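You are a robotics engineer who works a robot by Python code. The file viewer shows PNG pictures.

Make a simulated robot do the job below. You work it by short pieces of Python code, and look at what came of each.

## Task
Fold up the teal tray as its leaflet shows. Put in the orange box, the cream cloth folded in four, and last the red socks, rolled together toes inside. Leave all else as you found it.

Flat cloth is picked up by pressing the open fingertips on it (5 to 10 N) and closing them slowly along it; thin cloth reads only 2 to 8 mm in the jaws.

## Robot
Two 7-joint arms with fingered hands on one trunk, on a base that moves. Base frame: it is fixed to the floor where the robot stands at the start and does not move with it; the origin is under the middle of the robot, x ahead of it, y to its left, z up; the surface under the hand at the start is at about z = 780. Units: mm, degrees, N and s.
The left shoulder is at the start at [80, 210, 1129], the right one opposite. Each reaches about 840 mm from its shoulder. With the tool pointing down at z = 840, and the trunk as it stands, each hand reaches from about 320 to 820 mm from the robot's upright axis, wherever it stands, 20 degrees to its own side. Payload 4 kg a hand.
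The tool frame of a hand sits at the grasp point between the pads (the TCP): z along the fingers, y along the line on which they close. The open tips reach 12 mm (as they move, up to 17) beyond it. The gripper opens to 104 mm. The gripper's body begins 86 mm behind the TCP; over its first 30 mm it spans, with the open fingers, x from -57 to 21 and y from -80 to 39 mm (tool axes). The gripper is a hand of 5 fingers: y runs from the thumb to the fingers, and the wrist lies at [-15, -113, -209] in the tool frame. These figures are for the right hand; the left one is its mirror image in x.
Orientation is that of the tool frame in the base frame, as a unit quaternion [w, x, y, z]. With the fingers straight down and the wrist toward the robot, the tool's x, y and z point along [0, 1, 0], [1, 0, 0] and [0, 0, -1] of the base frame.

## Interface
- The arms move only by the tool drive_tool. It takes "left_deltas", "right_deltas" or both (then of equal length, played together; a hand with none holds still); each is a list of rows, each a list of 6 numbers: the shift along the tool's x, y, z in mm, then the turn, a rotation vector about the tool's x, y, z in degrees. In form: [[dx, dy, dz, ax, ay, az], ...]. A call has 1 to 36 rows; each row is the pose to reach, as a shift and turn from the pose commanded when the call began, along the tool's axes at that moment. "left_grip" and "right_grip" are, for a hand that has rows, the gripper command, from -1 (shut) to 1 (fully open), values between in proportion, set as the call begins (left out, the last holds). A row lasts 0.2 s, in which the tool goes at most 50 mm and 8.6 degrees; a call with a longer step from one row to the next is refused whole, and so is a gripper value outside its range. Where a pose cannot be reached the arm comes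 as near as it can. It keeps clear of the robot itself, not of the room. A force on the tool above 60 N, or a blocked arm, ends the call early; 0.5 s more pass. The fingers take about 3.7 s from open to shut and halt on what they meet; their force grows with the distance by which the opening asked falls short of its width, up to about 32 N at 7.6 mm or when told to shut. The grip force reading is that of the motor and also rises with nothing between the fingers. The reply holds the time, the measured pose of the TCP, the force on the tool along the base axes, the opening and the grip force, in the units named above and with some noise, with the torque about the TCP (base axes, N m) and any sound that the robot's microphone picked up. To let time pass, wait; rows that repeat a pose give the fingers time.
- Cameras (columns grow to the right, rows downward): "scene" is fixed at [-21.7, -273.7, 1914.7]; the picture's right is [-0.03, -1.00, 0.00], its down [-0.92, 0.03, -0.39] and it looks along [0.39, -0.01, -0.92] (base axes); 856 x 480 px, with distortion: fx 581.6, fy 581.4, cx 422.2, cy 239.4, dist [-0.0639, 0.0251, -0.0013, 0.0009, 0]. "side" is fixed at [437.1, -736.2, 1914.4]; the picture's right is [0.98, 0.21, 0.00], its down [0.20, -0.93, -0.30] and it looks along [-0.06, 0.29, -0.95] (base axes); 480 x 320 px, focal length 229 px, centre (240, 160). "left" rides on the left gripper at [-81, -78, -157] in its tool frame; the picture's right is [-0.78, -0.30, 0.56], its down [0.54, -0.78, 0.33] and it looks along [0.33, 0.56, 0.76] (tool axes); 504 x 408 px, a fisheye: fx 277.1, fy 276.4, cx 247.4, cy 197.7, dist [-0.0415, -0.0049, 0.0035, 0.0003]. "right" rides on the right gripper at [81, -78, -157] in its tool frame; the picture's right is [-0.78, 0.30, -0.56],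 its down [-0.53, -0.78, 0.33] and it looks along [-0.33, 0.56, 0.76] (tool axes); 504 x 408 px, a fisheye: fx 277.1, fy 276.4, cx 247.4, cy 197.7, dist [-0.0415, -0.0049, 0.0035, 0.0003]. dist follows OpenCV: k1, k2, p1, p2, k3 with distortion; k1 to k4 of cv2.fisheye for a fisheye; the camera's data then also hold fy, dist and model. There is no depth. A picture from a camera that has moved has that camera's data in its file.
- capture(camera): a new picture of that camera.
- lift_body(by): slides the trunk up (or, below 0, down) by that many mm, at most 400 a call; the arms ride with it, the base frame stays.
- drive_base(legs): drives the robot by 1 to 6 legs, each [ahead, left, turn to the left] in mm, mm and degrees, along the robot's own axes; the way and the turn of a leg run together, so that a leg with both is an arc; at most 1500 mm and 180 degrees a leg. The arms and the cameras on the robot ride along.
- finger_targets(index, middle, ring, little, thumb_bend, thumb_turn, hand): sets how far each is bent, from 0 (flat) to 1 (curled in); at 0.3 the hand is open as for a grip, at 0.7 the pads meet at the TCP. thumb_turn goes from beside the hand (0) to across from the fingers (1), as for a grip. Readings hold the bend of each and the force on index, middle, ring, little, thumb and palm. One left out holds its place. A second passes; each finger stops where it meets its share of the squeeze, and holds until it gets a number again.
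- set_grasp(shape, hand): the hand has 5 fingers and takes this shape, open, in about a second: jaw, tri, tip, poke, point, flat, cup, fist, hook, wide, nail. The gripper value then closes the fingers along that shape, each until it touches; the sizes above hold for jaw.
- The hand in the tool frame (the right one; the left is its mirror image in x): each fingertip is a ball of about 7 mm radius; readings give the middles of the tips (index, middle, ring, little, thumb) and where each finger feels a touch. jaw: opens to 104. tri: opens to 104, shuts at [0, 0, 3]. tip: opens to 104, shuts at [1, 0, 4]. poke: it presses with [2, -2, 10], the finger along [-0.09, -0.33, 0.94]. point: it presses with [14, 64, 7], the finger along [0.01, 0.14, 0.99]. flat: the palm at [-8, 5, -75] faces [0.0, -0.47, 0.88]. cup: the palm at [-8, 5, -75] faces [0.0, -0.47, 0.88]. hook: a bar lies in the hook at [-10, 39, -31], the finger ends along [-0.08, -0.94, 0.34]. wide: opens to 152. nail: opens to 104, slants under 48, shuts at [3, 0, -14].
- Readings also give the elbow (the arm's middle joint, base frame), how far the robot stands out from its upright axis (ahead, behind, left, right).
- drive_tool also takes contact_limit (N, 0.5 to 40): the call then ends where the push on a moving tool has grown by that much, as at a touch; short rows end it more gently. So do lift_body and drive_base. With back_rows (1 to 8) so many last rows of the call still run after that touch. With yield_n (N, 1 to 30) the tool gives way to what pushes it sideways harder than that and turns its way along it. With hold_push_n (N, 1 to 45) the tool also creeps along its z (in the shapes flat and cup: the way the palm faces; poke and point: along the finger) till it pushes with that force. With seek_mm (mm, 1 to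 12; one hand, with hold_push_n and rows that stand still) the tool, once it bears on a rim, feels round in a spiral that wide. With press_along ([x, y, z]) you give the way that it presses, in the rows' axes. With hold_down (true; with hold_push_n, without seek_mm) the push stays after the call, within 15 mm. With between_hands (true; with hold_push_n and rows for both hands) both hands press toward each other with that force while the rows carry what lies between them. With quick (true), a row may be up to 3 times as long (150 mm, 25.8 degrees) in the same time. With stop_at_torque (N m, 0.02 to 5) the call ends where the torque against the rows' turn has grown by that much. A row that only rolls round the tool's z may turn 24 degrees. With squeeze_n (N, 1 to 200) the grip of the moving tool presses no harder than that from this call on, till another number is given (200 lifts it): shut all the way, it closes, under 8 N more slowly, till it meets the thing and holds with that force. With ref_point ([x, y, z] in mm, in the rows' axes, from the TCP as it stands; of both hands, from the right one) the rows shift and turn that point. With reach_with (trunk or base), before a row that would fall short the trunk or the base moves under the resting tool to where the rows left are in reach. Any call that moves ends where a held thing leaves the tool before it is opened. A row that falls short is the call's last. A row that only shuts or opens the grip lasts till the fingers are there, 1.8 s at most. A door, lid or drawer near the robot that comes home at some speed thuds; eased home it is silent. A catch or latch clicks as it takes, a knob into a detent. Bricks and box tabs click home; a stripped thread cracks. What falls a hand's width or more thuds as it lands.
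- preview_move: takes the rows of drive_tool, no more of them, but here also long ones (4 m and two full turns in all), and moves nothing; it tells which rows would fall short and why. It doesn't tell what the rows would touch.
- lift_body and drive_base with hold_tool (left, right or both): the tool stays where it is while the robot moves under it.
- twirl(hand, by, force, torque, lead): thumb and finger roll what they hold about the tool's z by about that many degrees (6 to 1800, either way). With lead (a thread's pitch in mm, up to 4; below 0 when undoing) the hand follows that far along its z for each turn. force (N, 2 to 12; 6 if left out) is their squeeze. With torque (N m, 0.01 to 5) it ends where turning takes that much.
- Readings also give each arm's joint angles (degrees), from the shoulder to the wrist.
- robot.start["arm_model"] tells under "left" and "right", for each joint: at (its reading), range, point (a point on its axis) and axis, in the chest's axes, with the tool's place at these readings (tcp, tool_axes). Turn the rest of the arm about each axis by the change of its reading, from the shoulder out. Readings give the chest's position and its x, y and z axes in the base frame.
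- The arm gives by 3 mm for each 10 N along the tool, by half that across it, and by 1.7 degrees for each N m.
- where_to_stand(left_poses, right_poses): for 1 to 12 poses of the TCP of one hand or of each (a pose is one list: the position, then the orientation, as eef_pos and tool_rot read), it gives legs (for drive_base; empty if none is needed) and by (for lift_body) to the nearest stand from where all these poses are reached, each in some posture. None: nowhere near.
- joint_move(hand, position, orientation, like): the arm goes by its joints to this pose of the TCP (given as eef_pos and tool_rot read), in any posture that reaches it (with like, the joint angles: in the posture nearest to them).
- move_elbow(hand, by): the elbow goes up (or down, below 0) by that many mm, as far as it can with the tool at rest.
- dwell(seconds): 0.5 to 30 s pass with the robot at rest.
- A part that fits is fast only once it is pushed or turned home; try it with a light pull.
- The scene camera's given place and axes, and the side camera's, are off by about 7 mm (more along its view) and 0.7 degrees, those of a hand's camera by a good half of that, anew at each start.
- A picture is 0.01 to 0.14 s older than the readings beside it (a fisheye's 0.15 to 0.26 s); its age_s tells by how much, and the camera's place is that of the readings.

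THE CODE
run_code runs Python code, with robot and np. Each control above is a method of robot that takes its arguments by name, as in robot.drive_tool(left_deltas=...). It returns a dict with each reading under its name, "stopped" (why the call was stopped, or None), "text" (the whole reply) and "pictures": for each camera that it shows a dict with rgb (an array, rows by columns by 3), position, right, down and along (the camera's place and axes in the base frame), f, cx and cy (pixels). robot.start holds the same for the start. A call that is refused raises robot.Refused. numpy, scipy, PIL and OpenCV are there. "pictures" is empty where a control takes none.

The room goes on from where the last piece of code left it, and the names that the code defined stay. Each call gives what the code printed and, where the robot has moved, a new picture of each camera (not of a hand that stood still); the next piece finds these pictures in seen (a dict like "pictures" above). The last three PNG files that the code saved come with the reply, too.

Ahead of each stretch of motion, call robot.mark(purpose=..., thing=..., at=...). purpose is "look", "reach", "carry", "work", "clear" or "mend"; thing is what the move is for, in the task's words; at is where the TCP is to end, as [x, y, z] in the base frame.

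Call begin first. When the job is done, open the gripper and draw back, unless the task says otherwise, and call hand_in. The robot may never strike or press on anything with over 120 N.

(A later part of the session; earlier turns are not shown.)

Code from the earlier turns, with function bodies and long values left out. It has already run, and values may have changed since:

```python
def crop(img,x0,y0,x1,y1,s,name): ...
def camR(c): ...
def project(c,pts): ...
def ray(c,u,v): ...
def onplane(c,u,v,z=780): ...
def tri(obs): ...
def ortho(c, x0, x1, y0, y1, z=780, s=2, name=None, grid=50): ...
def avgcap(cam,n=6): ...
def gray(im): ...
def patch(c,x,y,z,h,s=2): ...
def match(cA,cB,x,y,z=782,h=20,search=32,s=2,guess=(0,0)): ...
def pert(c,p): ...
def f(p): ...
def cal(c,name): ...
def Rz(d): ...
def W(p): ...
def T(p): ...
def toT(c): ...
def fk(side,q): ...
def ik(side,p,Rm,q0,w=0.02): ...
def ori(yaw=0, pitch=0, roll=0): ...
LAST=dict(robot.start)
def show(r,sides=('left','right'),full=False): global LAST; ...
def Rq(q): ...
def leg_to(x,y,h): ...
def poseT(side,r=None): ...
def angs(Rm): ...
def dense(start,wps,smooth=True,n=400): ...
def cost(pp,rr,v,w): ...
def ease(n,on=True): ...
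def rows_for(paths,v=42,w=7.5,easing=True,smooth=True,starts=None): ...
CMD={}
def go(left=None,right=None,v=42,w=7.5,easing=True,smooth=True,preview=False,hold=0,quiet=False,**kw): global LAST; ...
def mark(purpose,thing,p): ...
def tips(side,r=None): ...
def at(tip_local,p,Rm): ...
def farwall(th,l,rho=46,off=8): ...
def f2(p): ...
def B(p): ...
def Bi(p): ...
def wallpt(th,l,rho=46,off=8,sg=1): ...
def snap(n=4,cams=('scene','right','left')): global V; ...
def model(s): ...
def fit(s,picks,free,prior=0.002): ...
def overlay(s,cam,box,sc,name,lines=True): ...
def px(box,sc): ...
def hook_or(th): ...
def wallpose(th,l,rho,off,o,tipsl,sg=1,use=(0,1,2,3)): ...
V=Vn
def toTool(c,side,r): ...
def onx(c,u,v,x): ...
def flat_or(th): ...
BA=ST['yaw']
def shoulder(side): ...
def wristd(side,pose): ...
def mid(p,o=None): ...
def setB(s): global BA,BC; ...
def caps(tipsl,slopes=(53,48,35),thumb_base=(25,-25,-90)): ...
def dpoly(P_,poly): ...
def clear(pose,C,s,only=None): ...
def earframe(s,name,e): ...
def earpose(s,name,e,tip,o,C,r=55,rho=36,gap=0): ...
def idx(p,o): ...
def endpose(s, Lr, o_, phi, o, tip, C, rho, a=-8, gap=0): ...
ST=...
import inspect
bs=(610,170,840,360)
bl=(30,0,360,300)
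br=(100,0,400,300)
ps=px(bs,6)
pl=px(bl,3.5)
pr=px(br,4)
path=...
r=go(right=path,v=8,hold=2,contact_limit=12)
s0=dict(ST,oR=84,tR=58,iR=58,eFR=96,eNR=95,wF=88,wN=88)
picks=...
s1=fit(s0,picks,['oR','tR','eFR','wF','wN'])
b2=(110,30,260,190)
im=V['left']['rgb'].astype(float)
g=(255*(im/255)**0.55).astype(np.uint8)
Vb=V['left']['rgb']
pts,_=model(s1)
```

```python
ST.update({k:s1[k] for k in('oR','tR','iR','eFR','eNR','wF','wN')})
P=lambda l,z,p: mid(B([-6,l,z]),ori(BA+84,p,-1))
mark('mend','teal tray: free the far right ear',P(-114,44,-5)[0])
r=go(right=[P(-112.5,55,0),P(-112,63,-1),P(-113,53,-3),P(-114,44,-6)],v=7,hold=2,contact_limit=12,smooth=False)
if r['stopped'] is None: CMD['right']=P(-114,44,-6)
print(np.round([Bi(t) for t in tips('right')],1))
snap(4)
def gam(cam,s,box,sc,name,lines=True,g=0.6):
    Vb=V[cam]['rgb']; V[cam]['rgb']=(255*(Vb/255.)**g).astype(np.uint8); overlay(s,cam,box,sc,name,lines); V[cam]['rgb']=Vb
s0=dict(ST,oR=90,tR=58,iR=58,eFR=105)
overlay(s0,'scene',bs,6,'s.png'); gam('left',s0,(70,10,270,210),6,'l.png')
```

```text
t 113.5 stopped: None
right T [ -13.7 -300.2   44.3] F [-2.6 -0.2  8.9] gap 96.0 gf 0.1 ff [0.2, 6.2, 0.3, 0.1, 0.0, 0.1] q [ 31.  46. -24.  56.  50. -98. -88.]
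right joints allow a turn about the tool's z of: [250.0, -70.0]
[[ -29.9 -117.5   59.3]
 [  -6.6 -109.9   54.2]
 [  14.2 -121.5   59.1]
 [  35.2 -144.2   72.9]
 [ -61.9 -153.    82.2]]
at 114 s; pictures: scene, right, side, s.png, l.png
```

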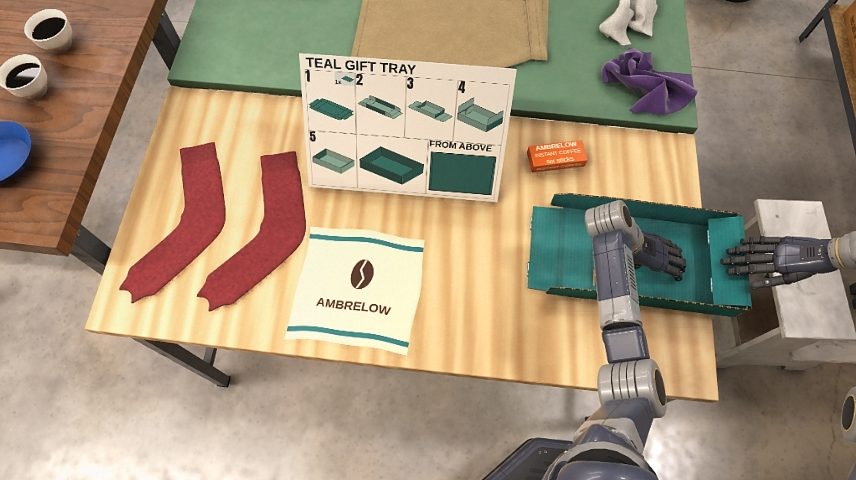

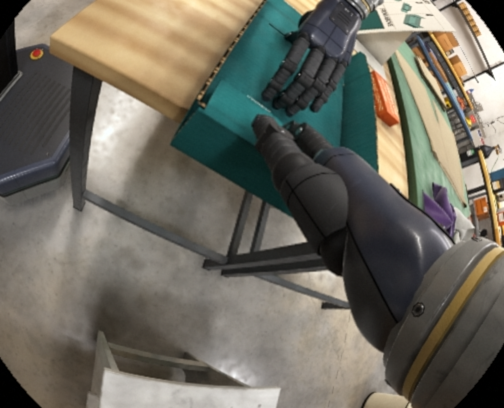

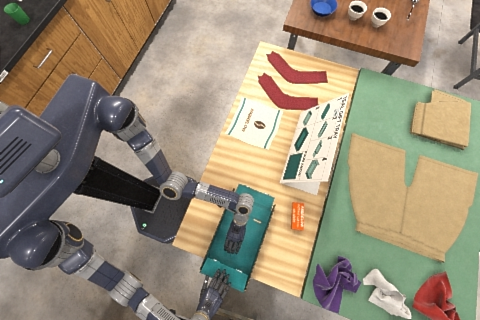

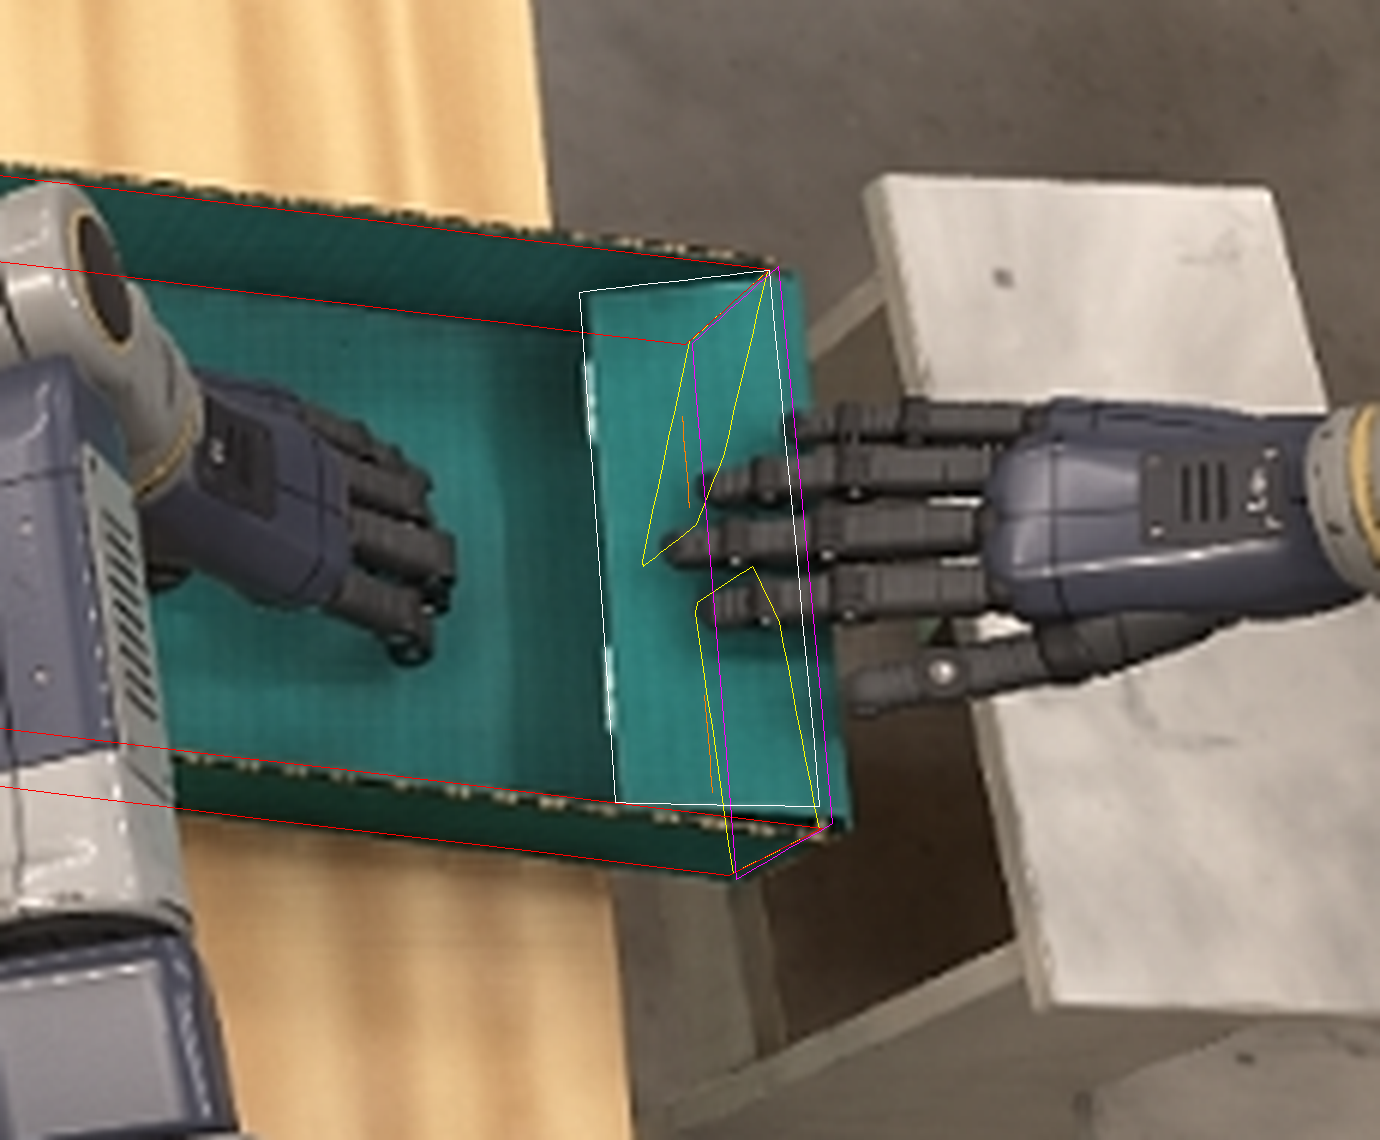

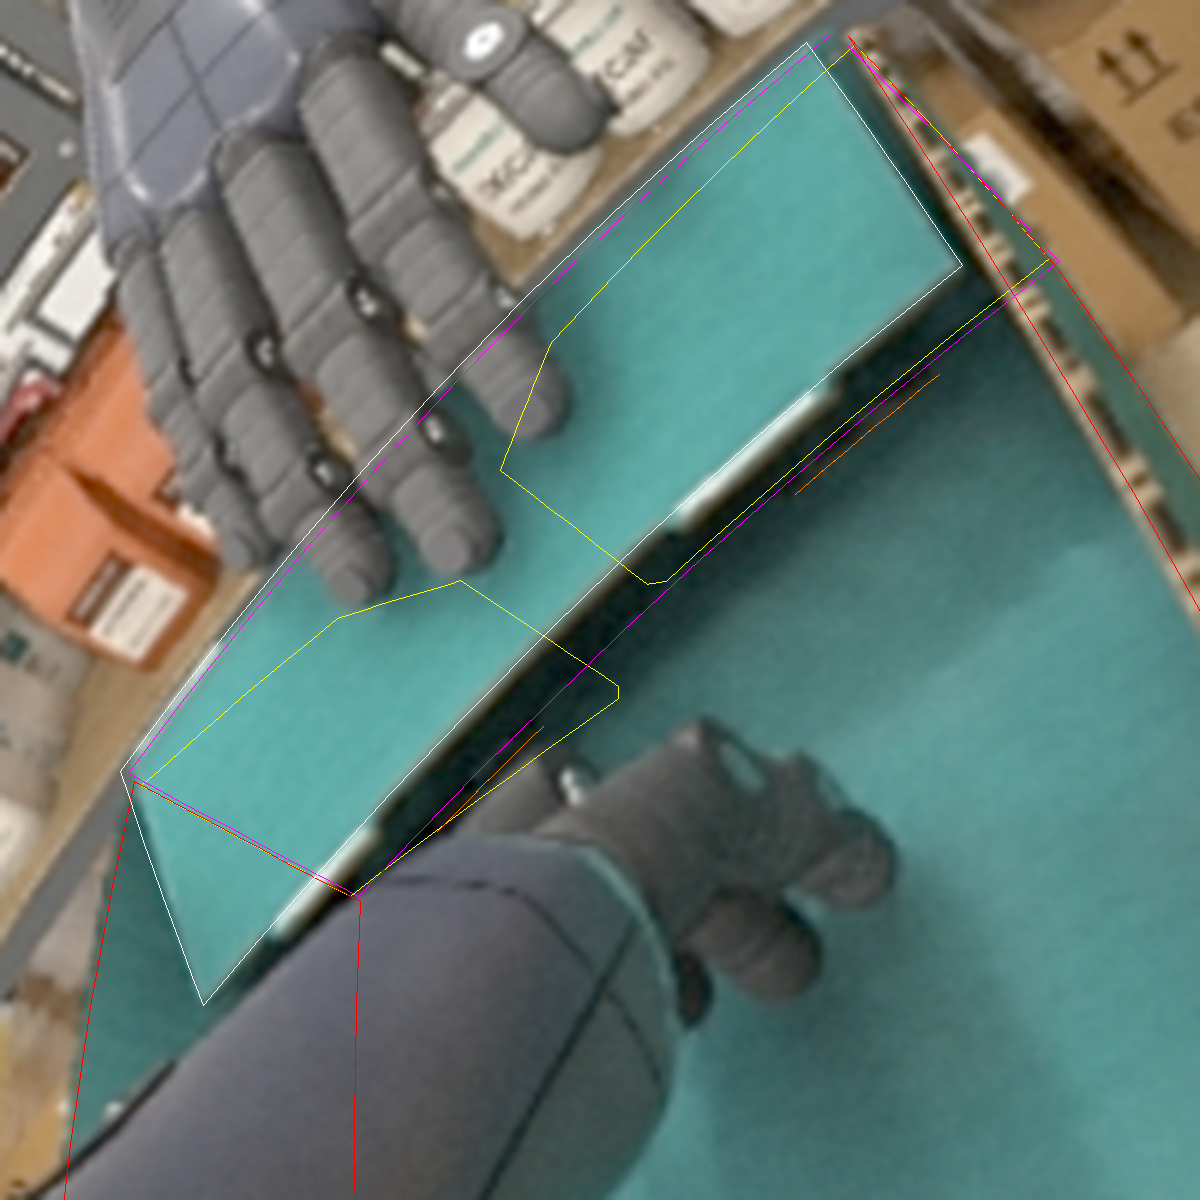

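```python
pl2=px((70,10,270,210),6)
picks=[('scene','iFR',ps(590,295)),('scene','iNR',ps(622,808)),('scene','wFR',ps(764,260)),('scene','wNR',ps(824,836)),('scene','oNR',ps(850,826)),('scene','oFR',ps(798,272)),
('left','iFR',pl2(212,1006)),('left','iNR',pl2(962,270))]
s1=fit(s0,picks,['oR','tR','wF','wN'])
pts,_=model(s1)
for k in ['oFR','tFR','iFR']: print(k,np.round(Bi(pts[k]),1))
print(s1['oR']+s1['tR']+s1['iR']-180)
print(LAST['text'])
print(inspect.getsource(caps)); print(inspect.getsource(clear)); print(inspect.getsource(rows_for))
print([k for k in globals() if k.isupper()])
```

```text
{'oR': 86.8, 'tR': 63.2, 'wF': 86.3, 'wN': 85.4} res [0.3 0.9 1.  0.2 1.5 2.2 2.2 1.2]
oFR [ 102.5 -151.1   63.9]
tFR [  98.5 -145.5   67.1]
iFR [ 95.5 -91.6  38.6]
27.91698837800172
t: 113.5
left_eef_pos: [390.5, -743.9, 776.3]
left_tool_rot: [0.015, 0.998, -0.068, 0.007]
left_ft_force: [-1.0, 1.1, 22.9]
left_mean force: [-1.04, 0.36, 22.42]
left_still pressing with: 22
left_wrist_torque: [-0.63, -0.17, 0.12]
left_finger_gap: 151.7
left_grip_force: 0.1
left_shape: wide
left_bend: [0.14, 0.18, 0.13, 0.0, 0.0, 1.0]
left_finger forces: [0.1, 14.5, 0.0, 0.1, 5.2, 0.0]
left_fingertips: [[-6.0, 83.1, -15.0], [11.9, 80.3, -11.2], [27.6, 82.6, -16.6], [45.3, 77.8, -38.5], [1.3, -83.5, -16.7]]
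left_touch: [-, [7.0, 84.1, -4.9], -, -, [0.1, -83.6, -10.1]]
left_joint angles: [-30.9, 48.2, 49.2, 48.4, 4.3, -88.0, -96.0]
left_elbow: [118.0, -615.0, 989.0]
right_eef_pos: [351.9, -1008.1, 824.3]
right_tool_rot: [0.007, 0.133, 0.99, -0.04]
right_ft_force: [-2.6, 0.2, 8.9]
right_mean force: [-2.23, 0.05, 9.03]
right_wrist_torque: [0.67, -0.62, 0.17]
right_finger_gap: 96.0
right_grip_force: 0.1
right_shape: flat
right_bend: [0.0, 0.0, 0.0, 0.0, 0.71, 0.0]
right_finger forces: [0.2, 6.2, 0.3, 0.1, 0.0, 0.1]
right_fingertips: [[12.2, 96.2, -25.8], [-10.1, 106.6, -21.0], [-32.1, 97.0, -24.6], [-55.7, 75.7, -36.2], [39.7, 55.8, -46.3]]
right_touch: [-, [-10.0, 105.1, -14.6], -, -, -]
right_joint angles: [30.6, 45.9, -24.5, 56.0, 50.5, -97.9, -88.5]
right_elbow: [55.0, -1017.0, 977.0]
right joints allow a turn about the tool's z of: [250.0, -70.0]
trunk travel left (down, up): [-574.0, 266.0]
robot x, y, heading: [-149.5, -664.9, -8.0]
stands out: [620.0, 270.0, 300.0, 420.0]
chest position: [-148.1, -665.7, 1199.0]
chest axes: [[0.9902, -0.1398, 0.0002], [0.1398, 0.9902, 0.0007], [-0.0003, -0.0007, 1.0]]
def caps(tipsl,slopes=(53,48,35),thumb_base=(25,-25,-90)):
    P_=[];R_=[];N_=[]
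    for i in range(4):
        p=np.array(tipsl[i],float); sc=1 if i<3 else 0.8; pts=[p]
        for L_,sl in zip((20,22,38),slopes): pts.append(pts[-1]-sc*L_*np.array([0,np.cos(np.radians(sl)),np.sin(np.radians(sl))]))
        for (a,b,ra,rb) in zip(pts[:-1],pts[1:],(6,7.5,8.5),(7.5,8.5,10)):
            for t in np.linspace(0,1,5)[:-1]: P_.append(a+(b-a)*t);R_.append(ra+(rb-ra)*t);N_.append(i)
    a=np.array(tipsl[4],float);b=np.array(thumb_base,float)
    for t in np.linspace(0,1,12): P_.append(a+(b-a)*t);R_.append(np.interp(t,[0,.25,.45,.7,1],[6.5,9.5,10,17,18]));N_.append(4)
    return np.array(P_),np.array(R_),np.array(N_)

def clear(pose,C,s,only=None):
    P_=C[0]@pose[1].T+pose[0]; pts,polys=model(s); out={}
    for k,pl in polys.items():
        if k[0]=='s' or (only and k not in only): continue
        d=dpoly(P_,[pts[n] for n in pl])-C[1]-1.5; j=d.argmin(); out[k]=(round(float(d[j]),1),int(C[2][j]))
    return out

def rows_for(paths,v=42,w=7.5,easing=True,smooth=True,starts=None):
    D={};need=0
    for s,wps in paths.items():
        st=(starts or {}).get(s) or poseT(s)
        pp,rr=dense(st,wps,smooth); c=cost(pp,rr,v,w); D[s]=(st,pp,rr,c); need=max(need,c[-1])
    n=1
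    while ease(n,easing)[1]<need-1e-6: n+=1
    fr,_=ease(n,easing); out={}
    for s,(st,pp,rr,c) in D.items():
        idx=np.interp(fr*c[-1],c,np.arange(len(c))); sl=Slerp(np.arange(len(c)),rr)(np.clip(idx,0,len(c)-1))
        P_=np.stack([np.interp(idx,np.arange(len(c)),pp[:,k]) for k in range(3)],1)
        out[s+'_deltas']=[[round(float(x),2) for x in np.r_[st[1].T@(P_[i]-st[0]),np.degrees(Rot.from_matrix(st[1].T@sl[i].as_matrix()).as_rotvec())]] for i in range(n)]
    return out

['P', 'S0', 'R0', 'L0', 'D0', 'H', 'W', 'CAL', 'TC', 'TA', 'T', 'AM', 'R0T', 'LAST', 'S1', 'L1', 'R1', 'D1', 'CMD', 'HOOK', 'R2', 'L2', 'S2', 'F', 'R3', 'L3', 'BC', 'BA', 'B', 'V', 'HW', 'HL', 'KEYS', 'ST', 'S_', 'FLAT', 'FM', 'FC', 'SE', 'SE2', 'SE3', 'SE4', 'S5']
at 114 s; pictures: none, as the robot has not moved
```

```python
ST.update({k:s1[k] for k in('oR','tR','iR','wF','wN')}); ST['eFR']=93; ST['eNR']=93
tgt=mid(B([0,-91,35]),ori(BA+90,-9,0))
print(np.round(Bi(tgt[0]),1))
mark('work','teal tray: right inner wall',tgt[0])
r=robot.finger_targets(hand='right',thumb_bend=0.3,thumb_turn=1.0); show(r,('right',)); print(r['right_bend'],r['right_fingertips'])
r=go(right=[mid(B([-4,-106,37]),ori(BA+86,-9,-0.5)),tgt],v=8,hold=1,contact_limit=14)
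if r['stopped'] is None: CMD['right']=tgt
print(np.round([Bi(t) for t in tips('right')],1))
snap(3)
s0=dict(ST,oR=90,tR=62,iR=60)
overlay(s0,'scene',bs,6,'s.png'); gam('left',s0,(70,10,270,210),6,'l.png')
```

```text
[ -11.7 -196.    34.4]
t 114.8 stopped: None
right T [ -13.6 -299.8   43.9] F [-1.9  0.1  8.6] gap 134.5 gf 3.1 ff [0.0, 5.4, 0.5, 0.0, 0.1, 0.0] q [ 31.  46. -25.  56.  50. -98. -88.]
[0.0, 0.0, 0.0, 0.0, 0.32, 0.31] [[12.2, 96.2, -25.8], [-10.5, 105.7, -19.6], [-33.0, 98.5, -24.2], [-55.7, 75.7, -36.2], [84.8, -33.7, -30.3]]
t 116.5 stopped: None
right T [   2.6 -279.9   38. ] F [-2.3 -1.1  4.1] gap 143.1 gf 0.7 ff [0.0, 2.0, 0.0, 0.1, 0.0, 0.1] q [ 25.  51. -27.  49.  49. -97. -91.]
right joints allow a turn about the tool's z of: [230.0, -40.0]
[[ -23.9  -96.7   46.5]
 [  -1.6  -91.8   35.5]
 [  21.3  -94.6   44.5]
 [  44.  -115.4   59.6]
 [ -12.4 -255.1   41.8]]
at 117 s; pictures: scene, right, side, s.png, l.png
```

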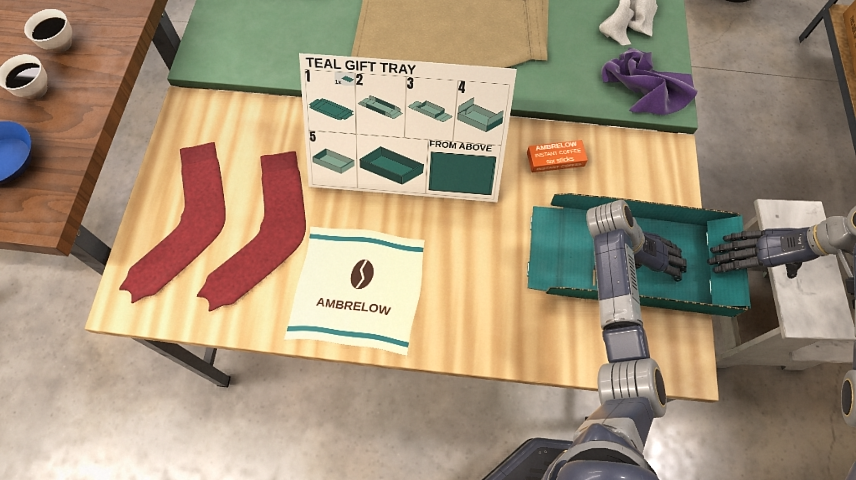

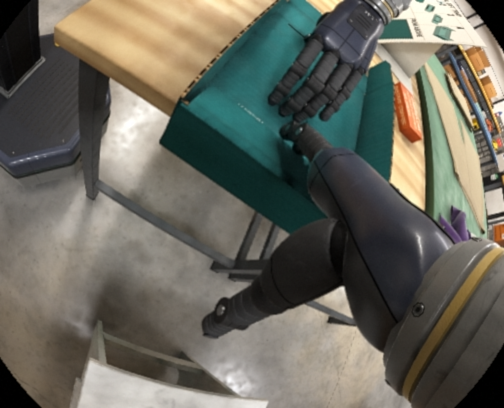

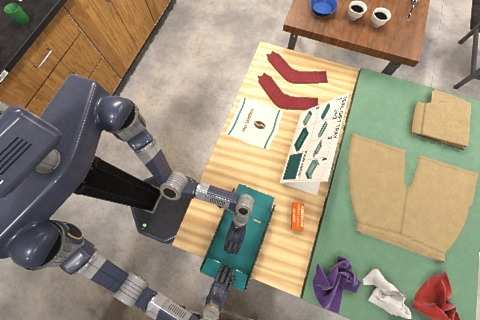

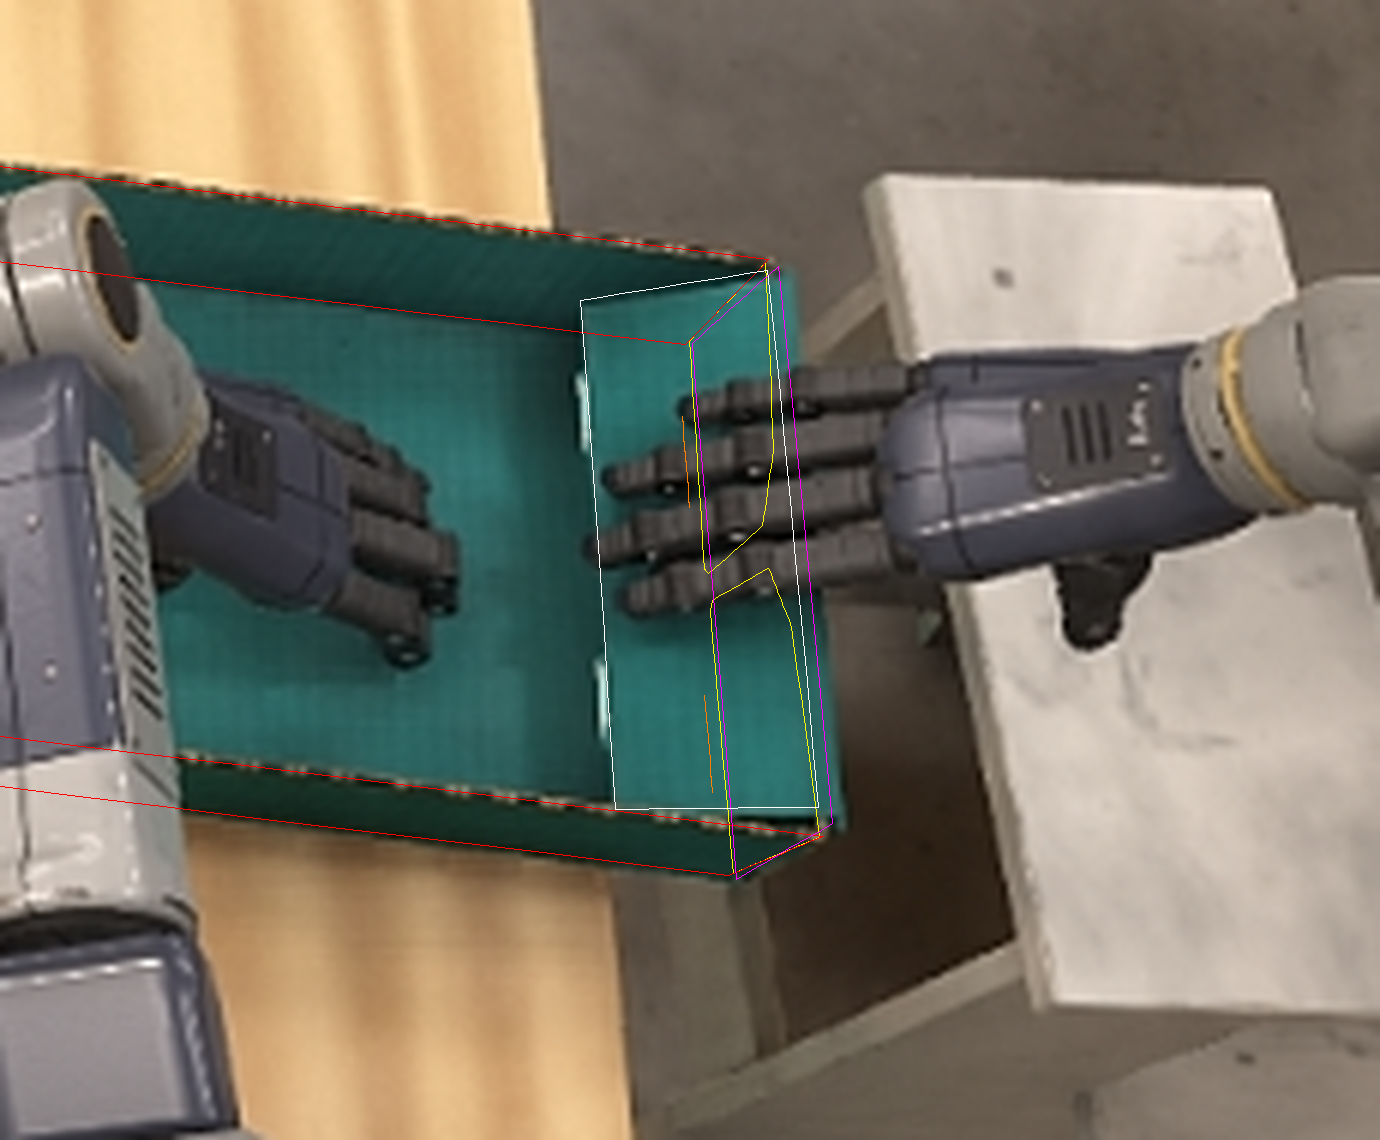

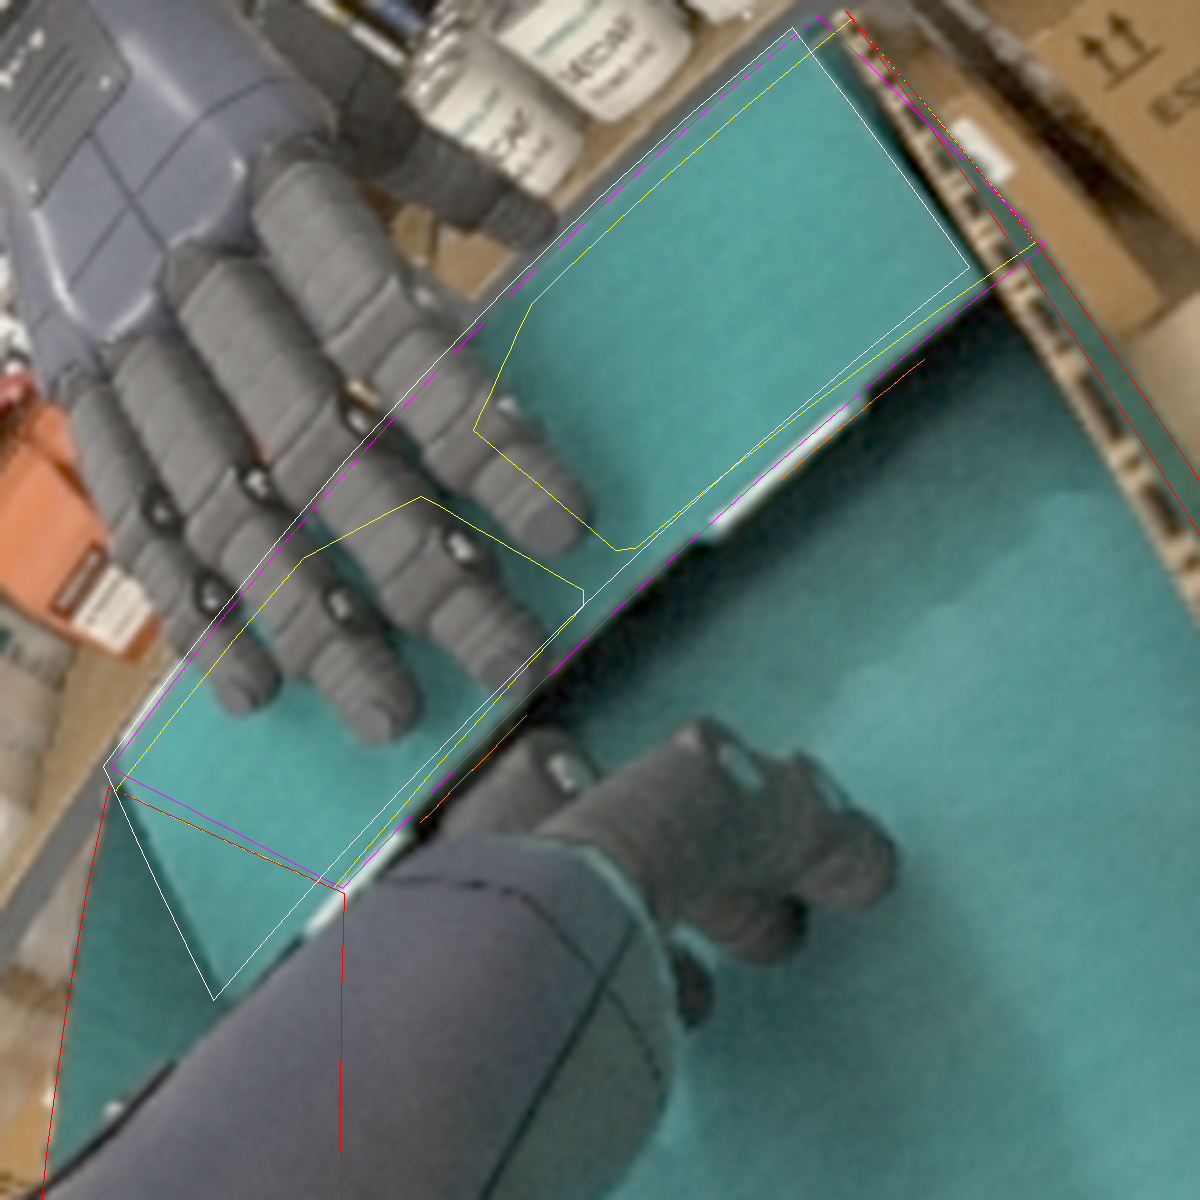

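```python
r=robot.set_grasp(shape='jaw',hand='right'); show(r,('right','left')); print(r['right_bend'],r['right_fingertips'],r['right_touch'])
print(np.round([Bi(t) for t in tips('right')],1))
snap(3)
s0=dict(ST,oR=82,tR=85,iR=83)
overlay(s0,'scene',bs,6,'s.png'); gam('left',s0,(70,10,270,210),6,'l.png'); overlay(s0,'right',br,4,'r.png')
```

```text
t 117.4 stopped: None
right T [   2.1 -274.8   37.6] F [-1.1 10.8  3.1] gap 102.5 gf 0.0 ff [6.7, 3.3, 1.1, 0.0, 0.0, 0.0] q [ 25.  50. -27.  49.  49. -97. -90.]
left T [-12.2 -32.9  -5.3] F [-2.5 -1.6 21.4] gap 151.9 gf 0.0 ff [0.2, 10.7, 0.0, 0.0, 9.2, 0.1] q [-31.  48.  49.  48.   4. -88. -96.]
[0.23, 0.24, 0.25, 0.25, 0.31, 0.99] [[7.4, 67.6, -1.2], [-11.6, 69.1, 2.5], [-28.3, 67.1, -2.8], [-44.3, 61.2, -22.4], [0.6, -59.8, 2.0]] [[8.2, 53.2, -17.2], [-10.7, 64.0, 4.6], [-28.9, 62.0, 0.5], None, None]
[[ -20.1 -123.5   25.8]
 [  -1.1 -122.5   21.9]
 [  15.6 -123.6   27.3]
 [  31.7 -126.4   47.6]
 [ -12.5 -250.    41.5]]
at 117 s; pictures: scene, right, side, s.png, l.png, r.png
```

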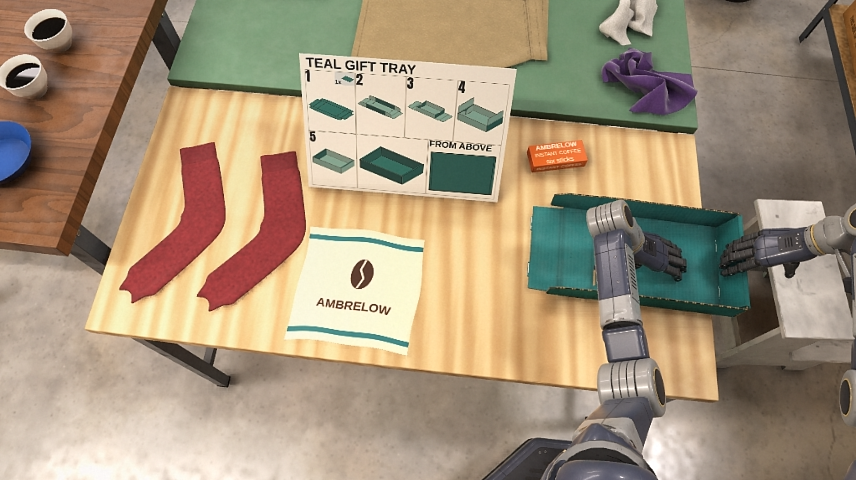

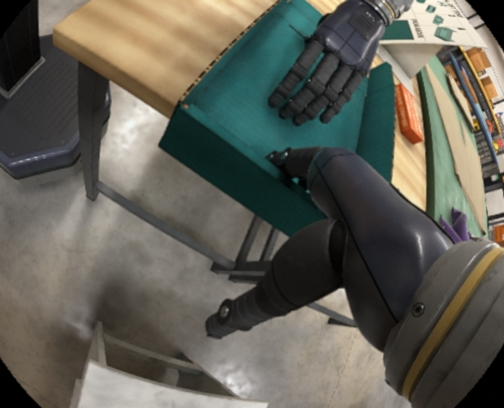

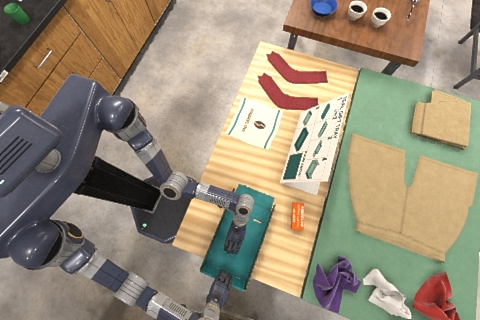

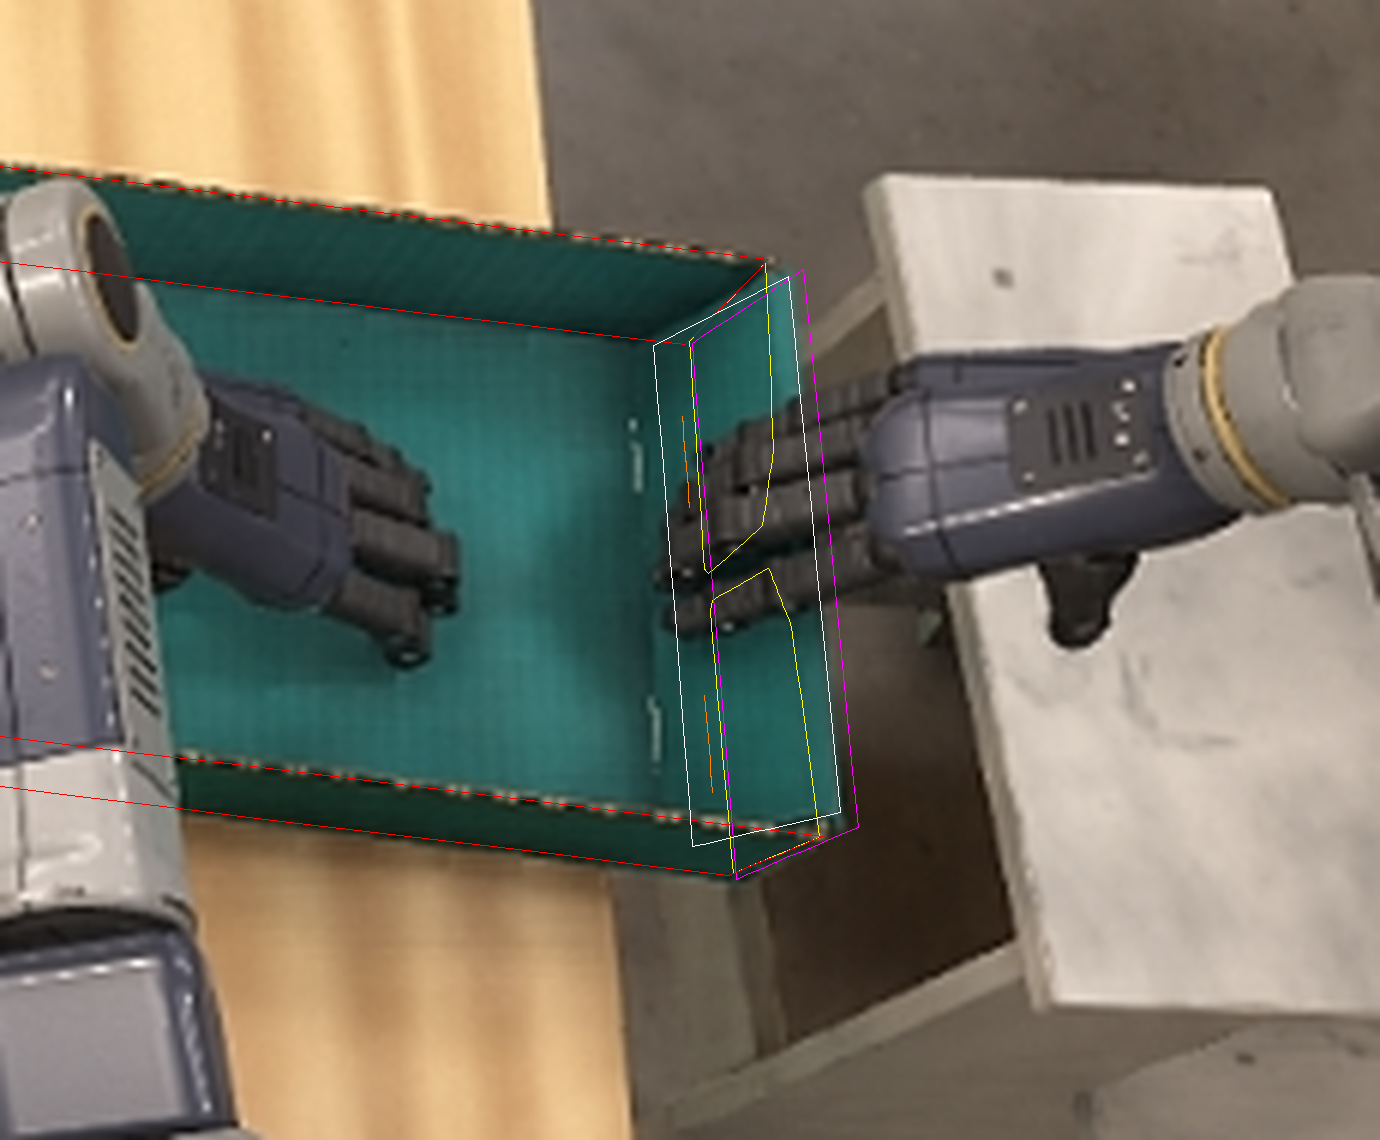

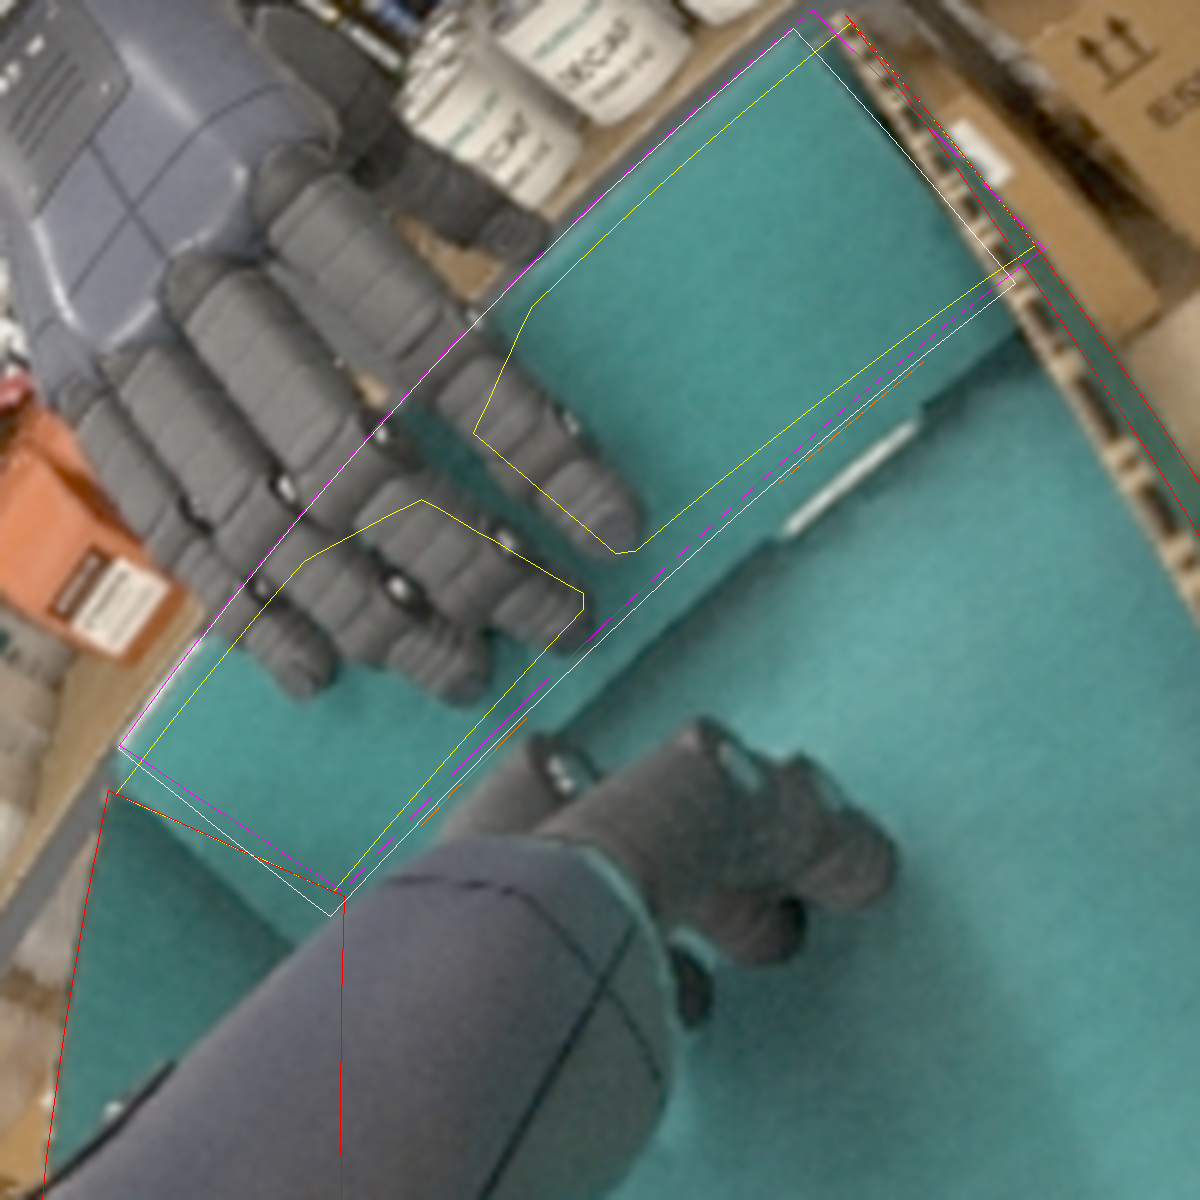

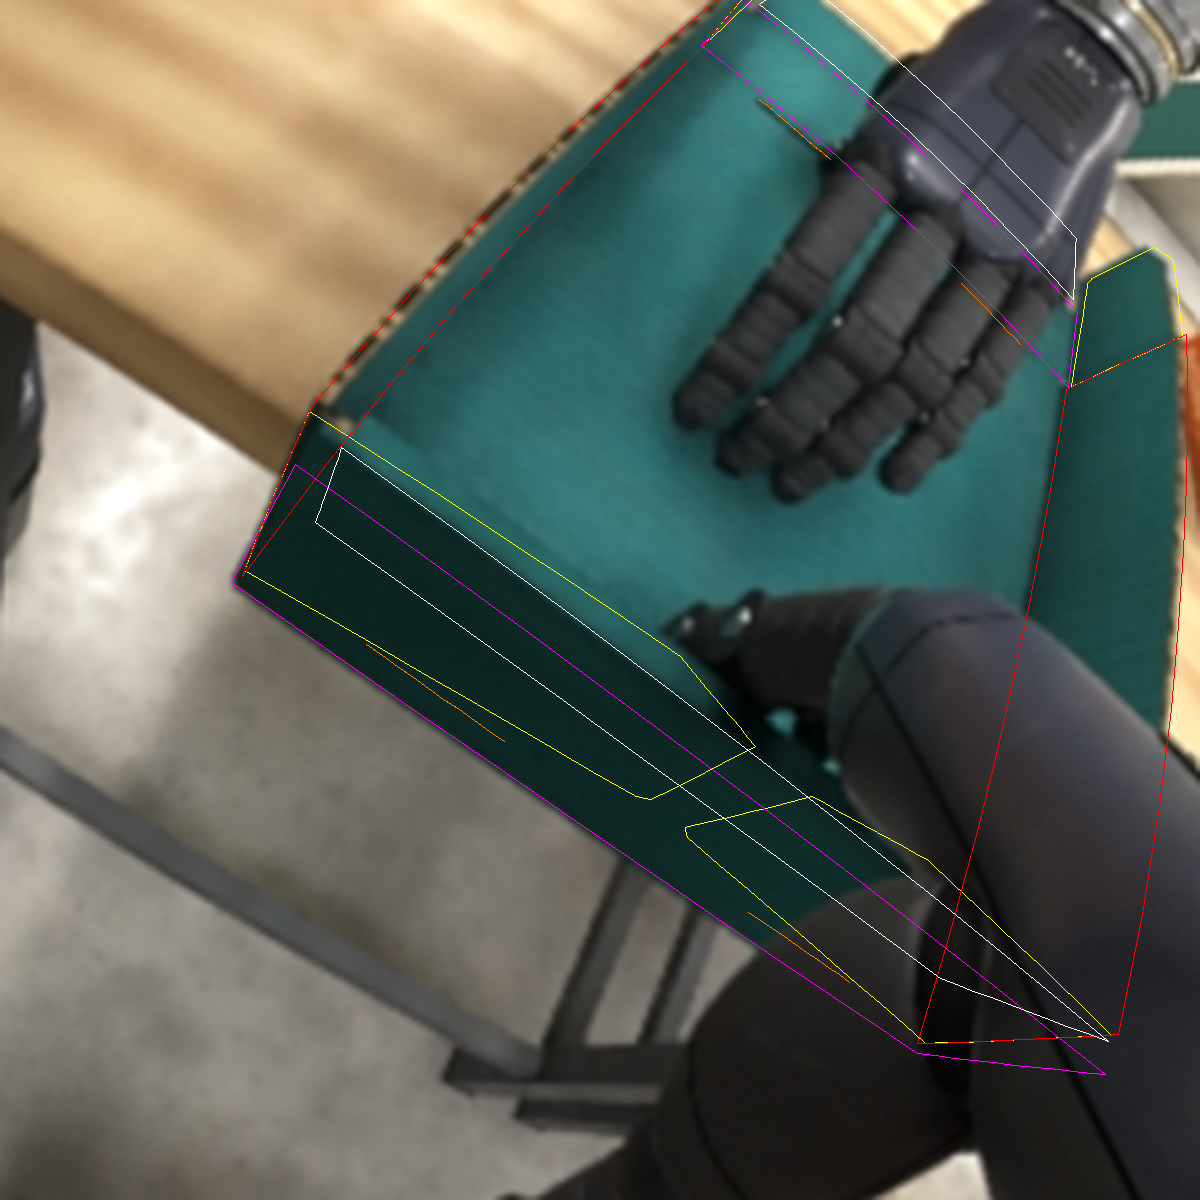

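```python
tgt=(B([-11,-144.5,25]),ori(BA+90,-1,0))
mark('work','teal tray: right inner wall',tgt[0])
r=go(right=[tgt],v=3.0,easing=False,hold=3,right_grip=-1,squeeze_n=18)
print(r['right_bend'],r['right_fingertips'],r['right_touch'])
print(np.round([Bi(t) for t in tips('right')],1))
snap(3)
s0=dict(ST,oR=90,tR=90,iR=90,wF=89,wN=89,eFR=90,eNR=90)
overlay(s0,'scene',bs,6,'s.png'); gam('left',s0,(70,10,270,210),6,'l.png',lines=False); overlay(s0,'right',br,4,'r.png')
```

```text
t 122.1 stopped: None
right T [   4.4 -228.5   28.1] F [0.4 2.4 2.1] gap 47.5 gf 4.9 ff [1.4, 0.4, 0.1, 0.0, 0.0, 0.1] q [ 21.  49. -24.  47.  54. -94. -91.]
right joints allow a turn about the tool's z of: [230.0, -40.0]
[0.48, 0.47, 0.31, 0.31, 0.6, 1.0] [[5.8, 35.4, 3.0], [-11.2, 37.1, 4.2], [-28.2, 58.3, 0.8], [-43.0, 55.9, -19.1], [1.4, -17.6, 1.2]] [[6.2, 31.8, 7.1], [-11.6, 31.8, 8.0], None, None, None]
[[ -16.8 -108.8   21.5]
 [   0.2 -107.1   20.2]
 [  17.2  -85.8   23.2]
 [  32.1  -87.8   43.1]
 [ -12.3 -161.7   24.2]]
at 123 s; pictures: scene, right, side, s.png, l.png, r.png
```

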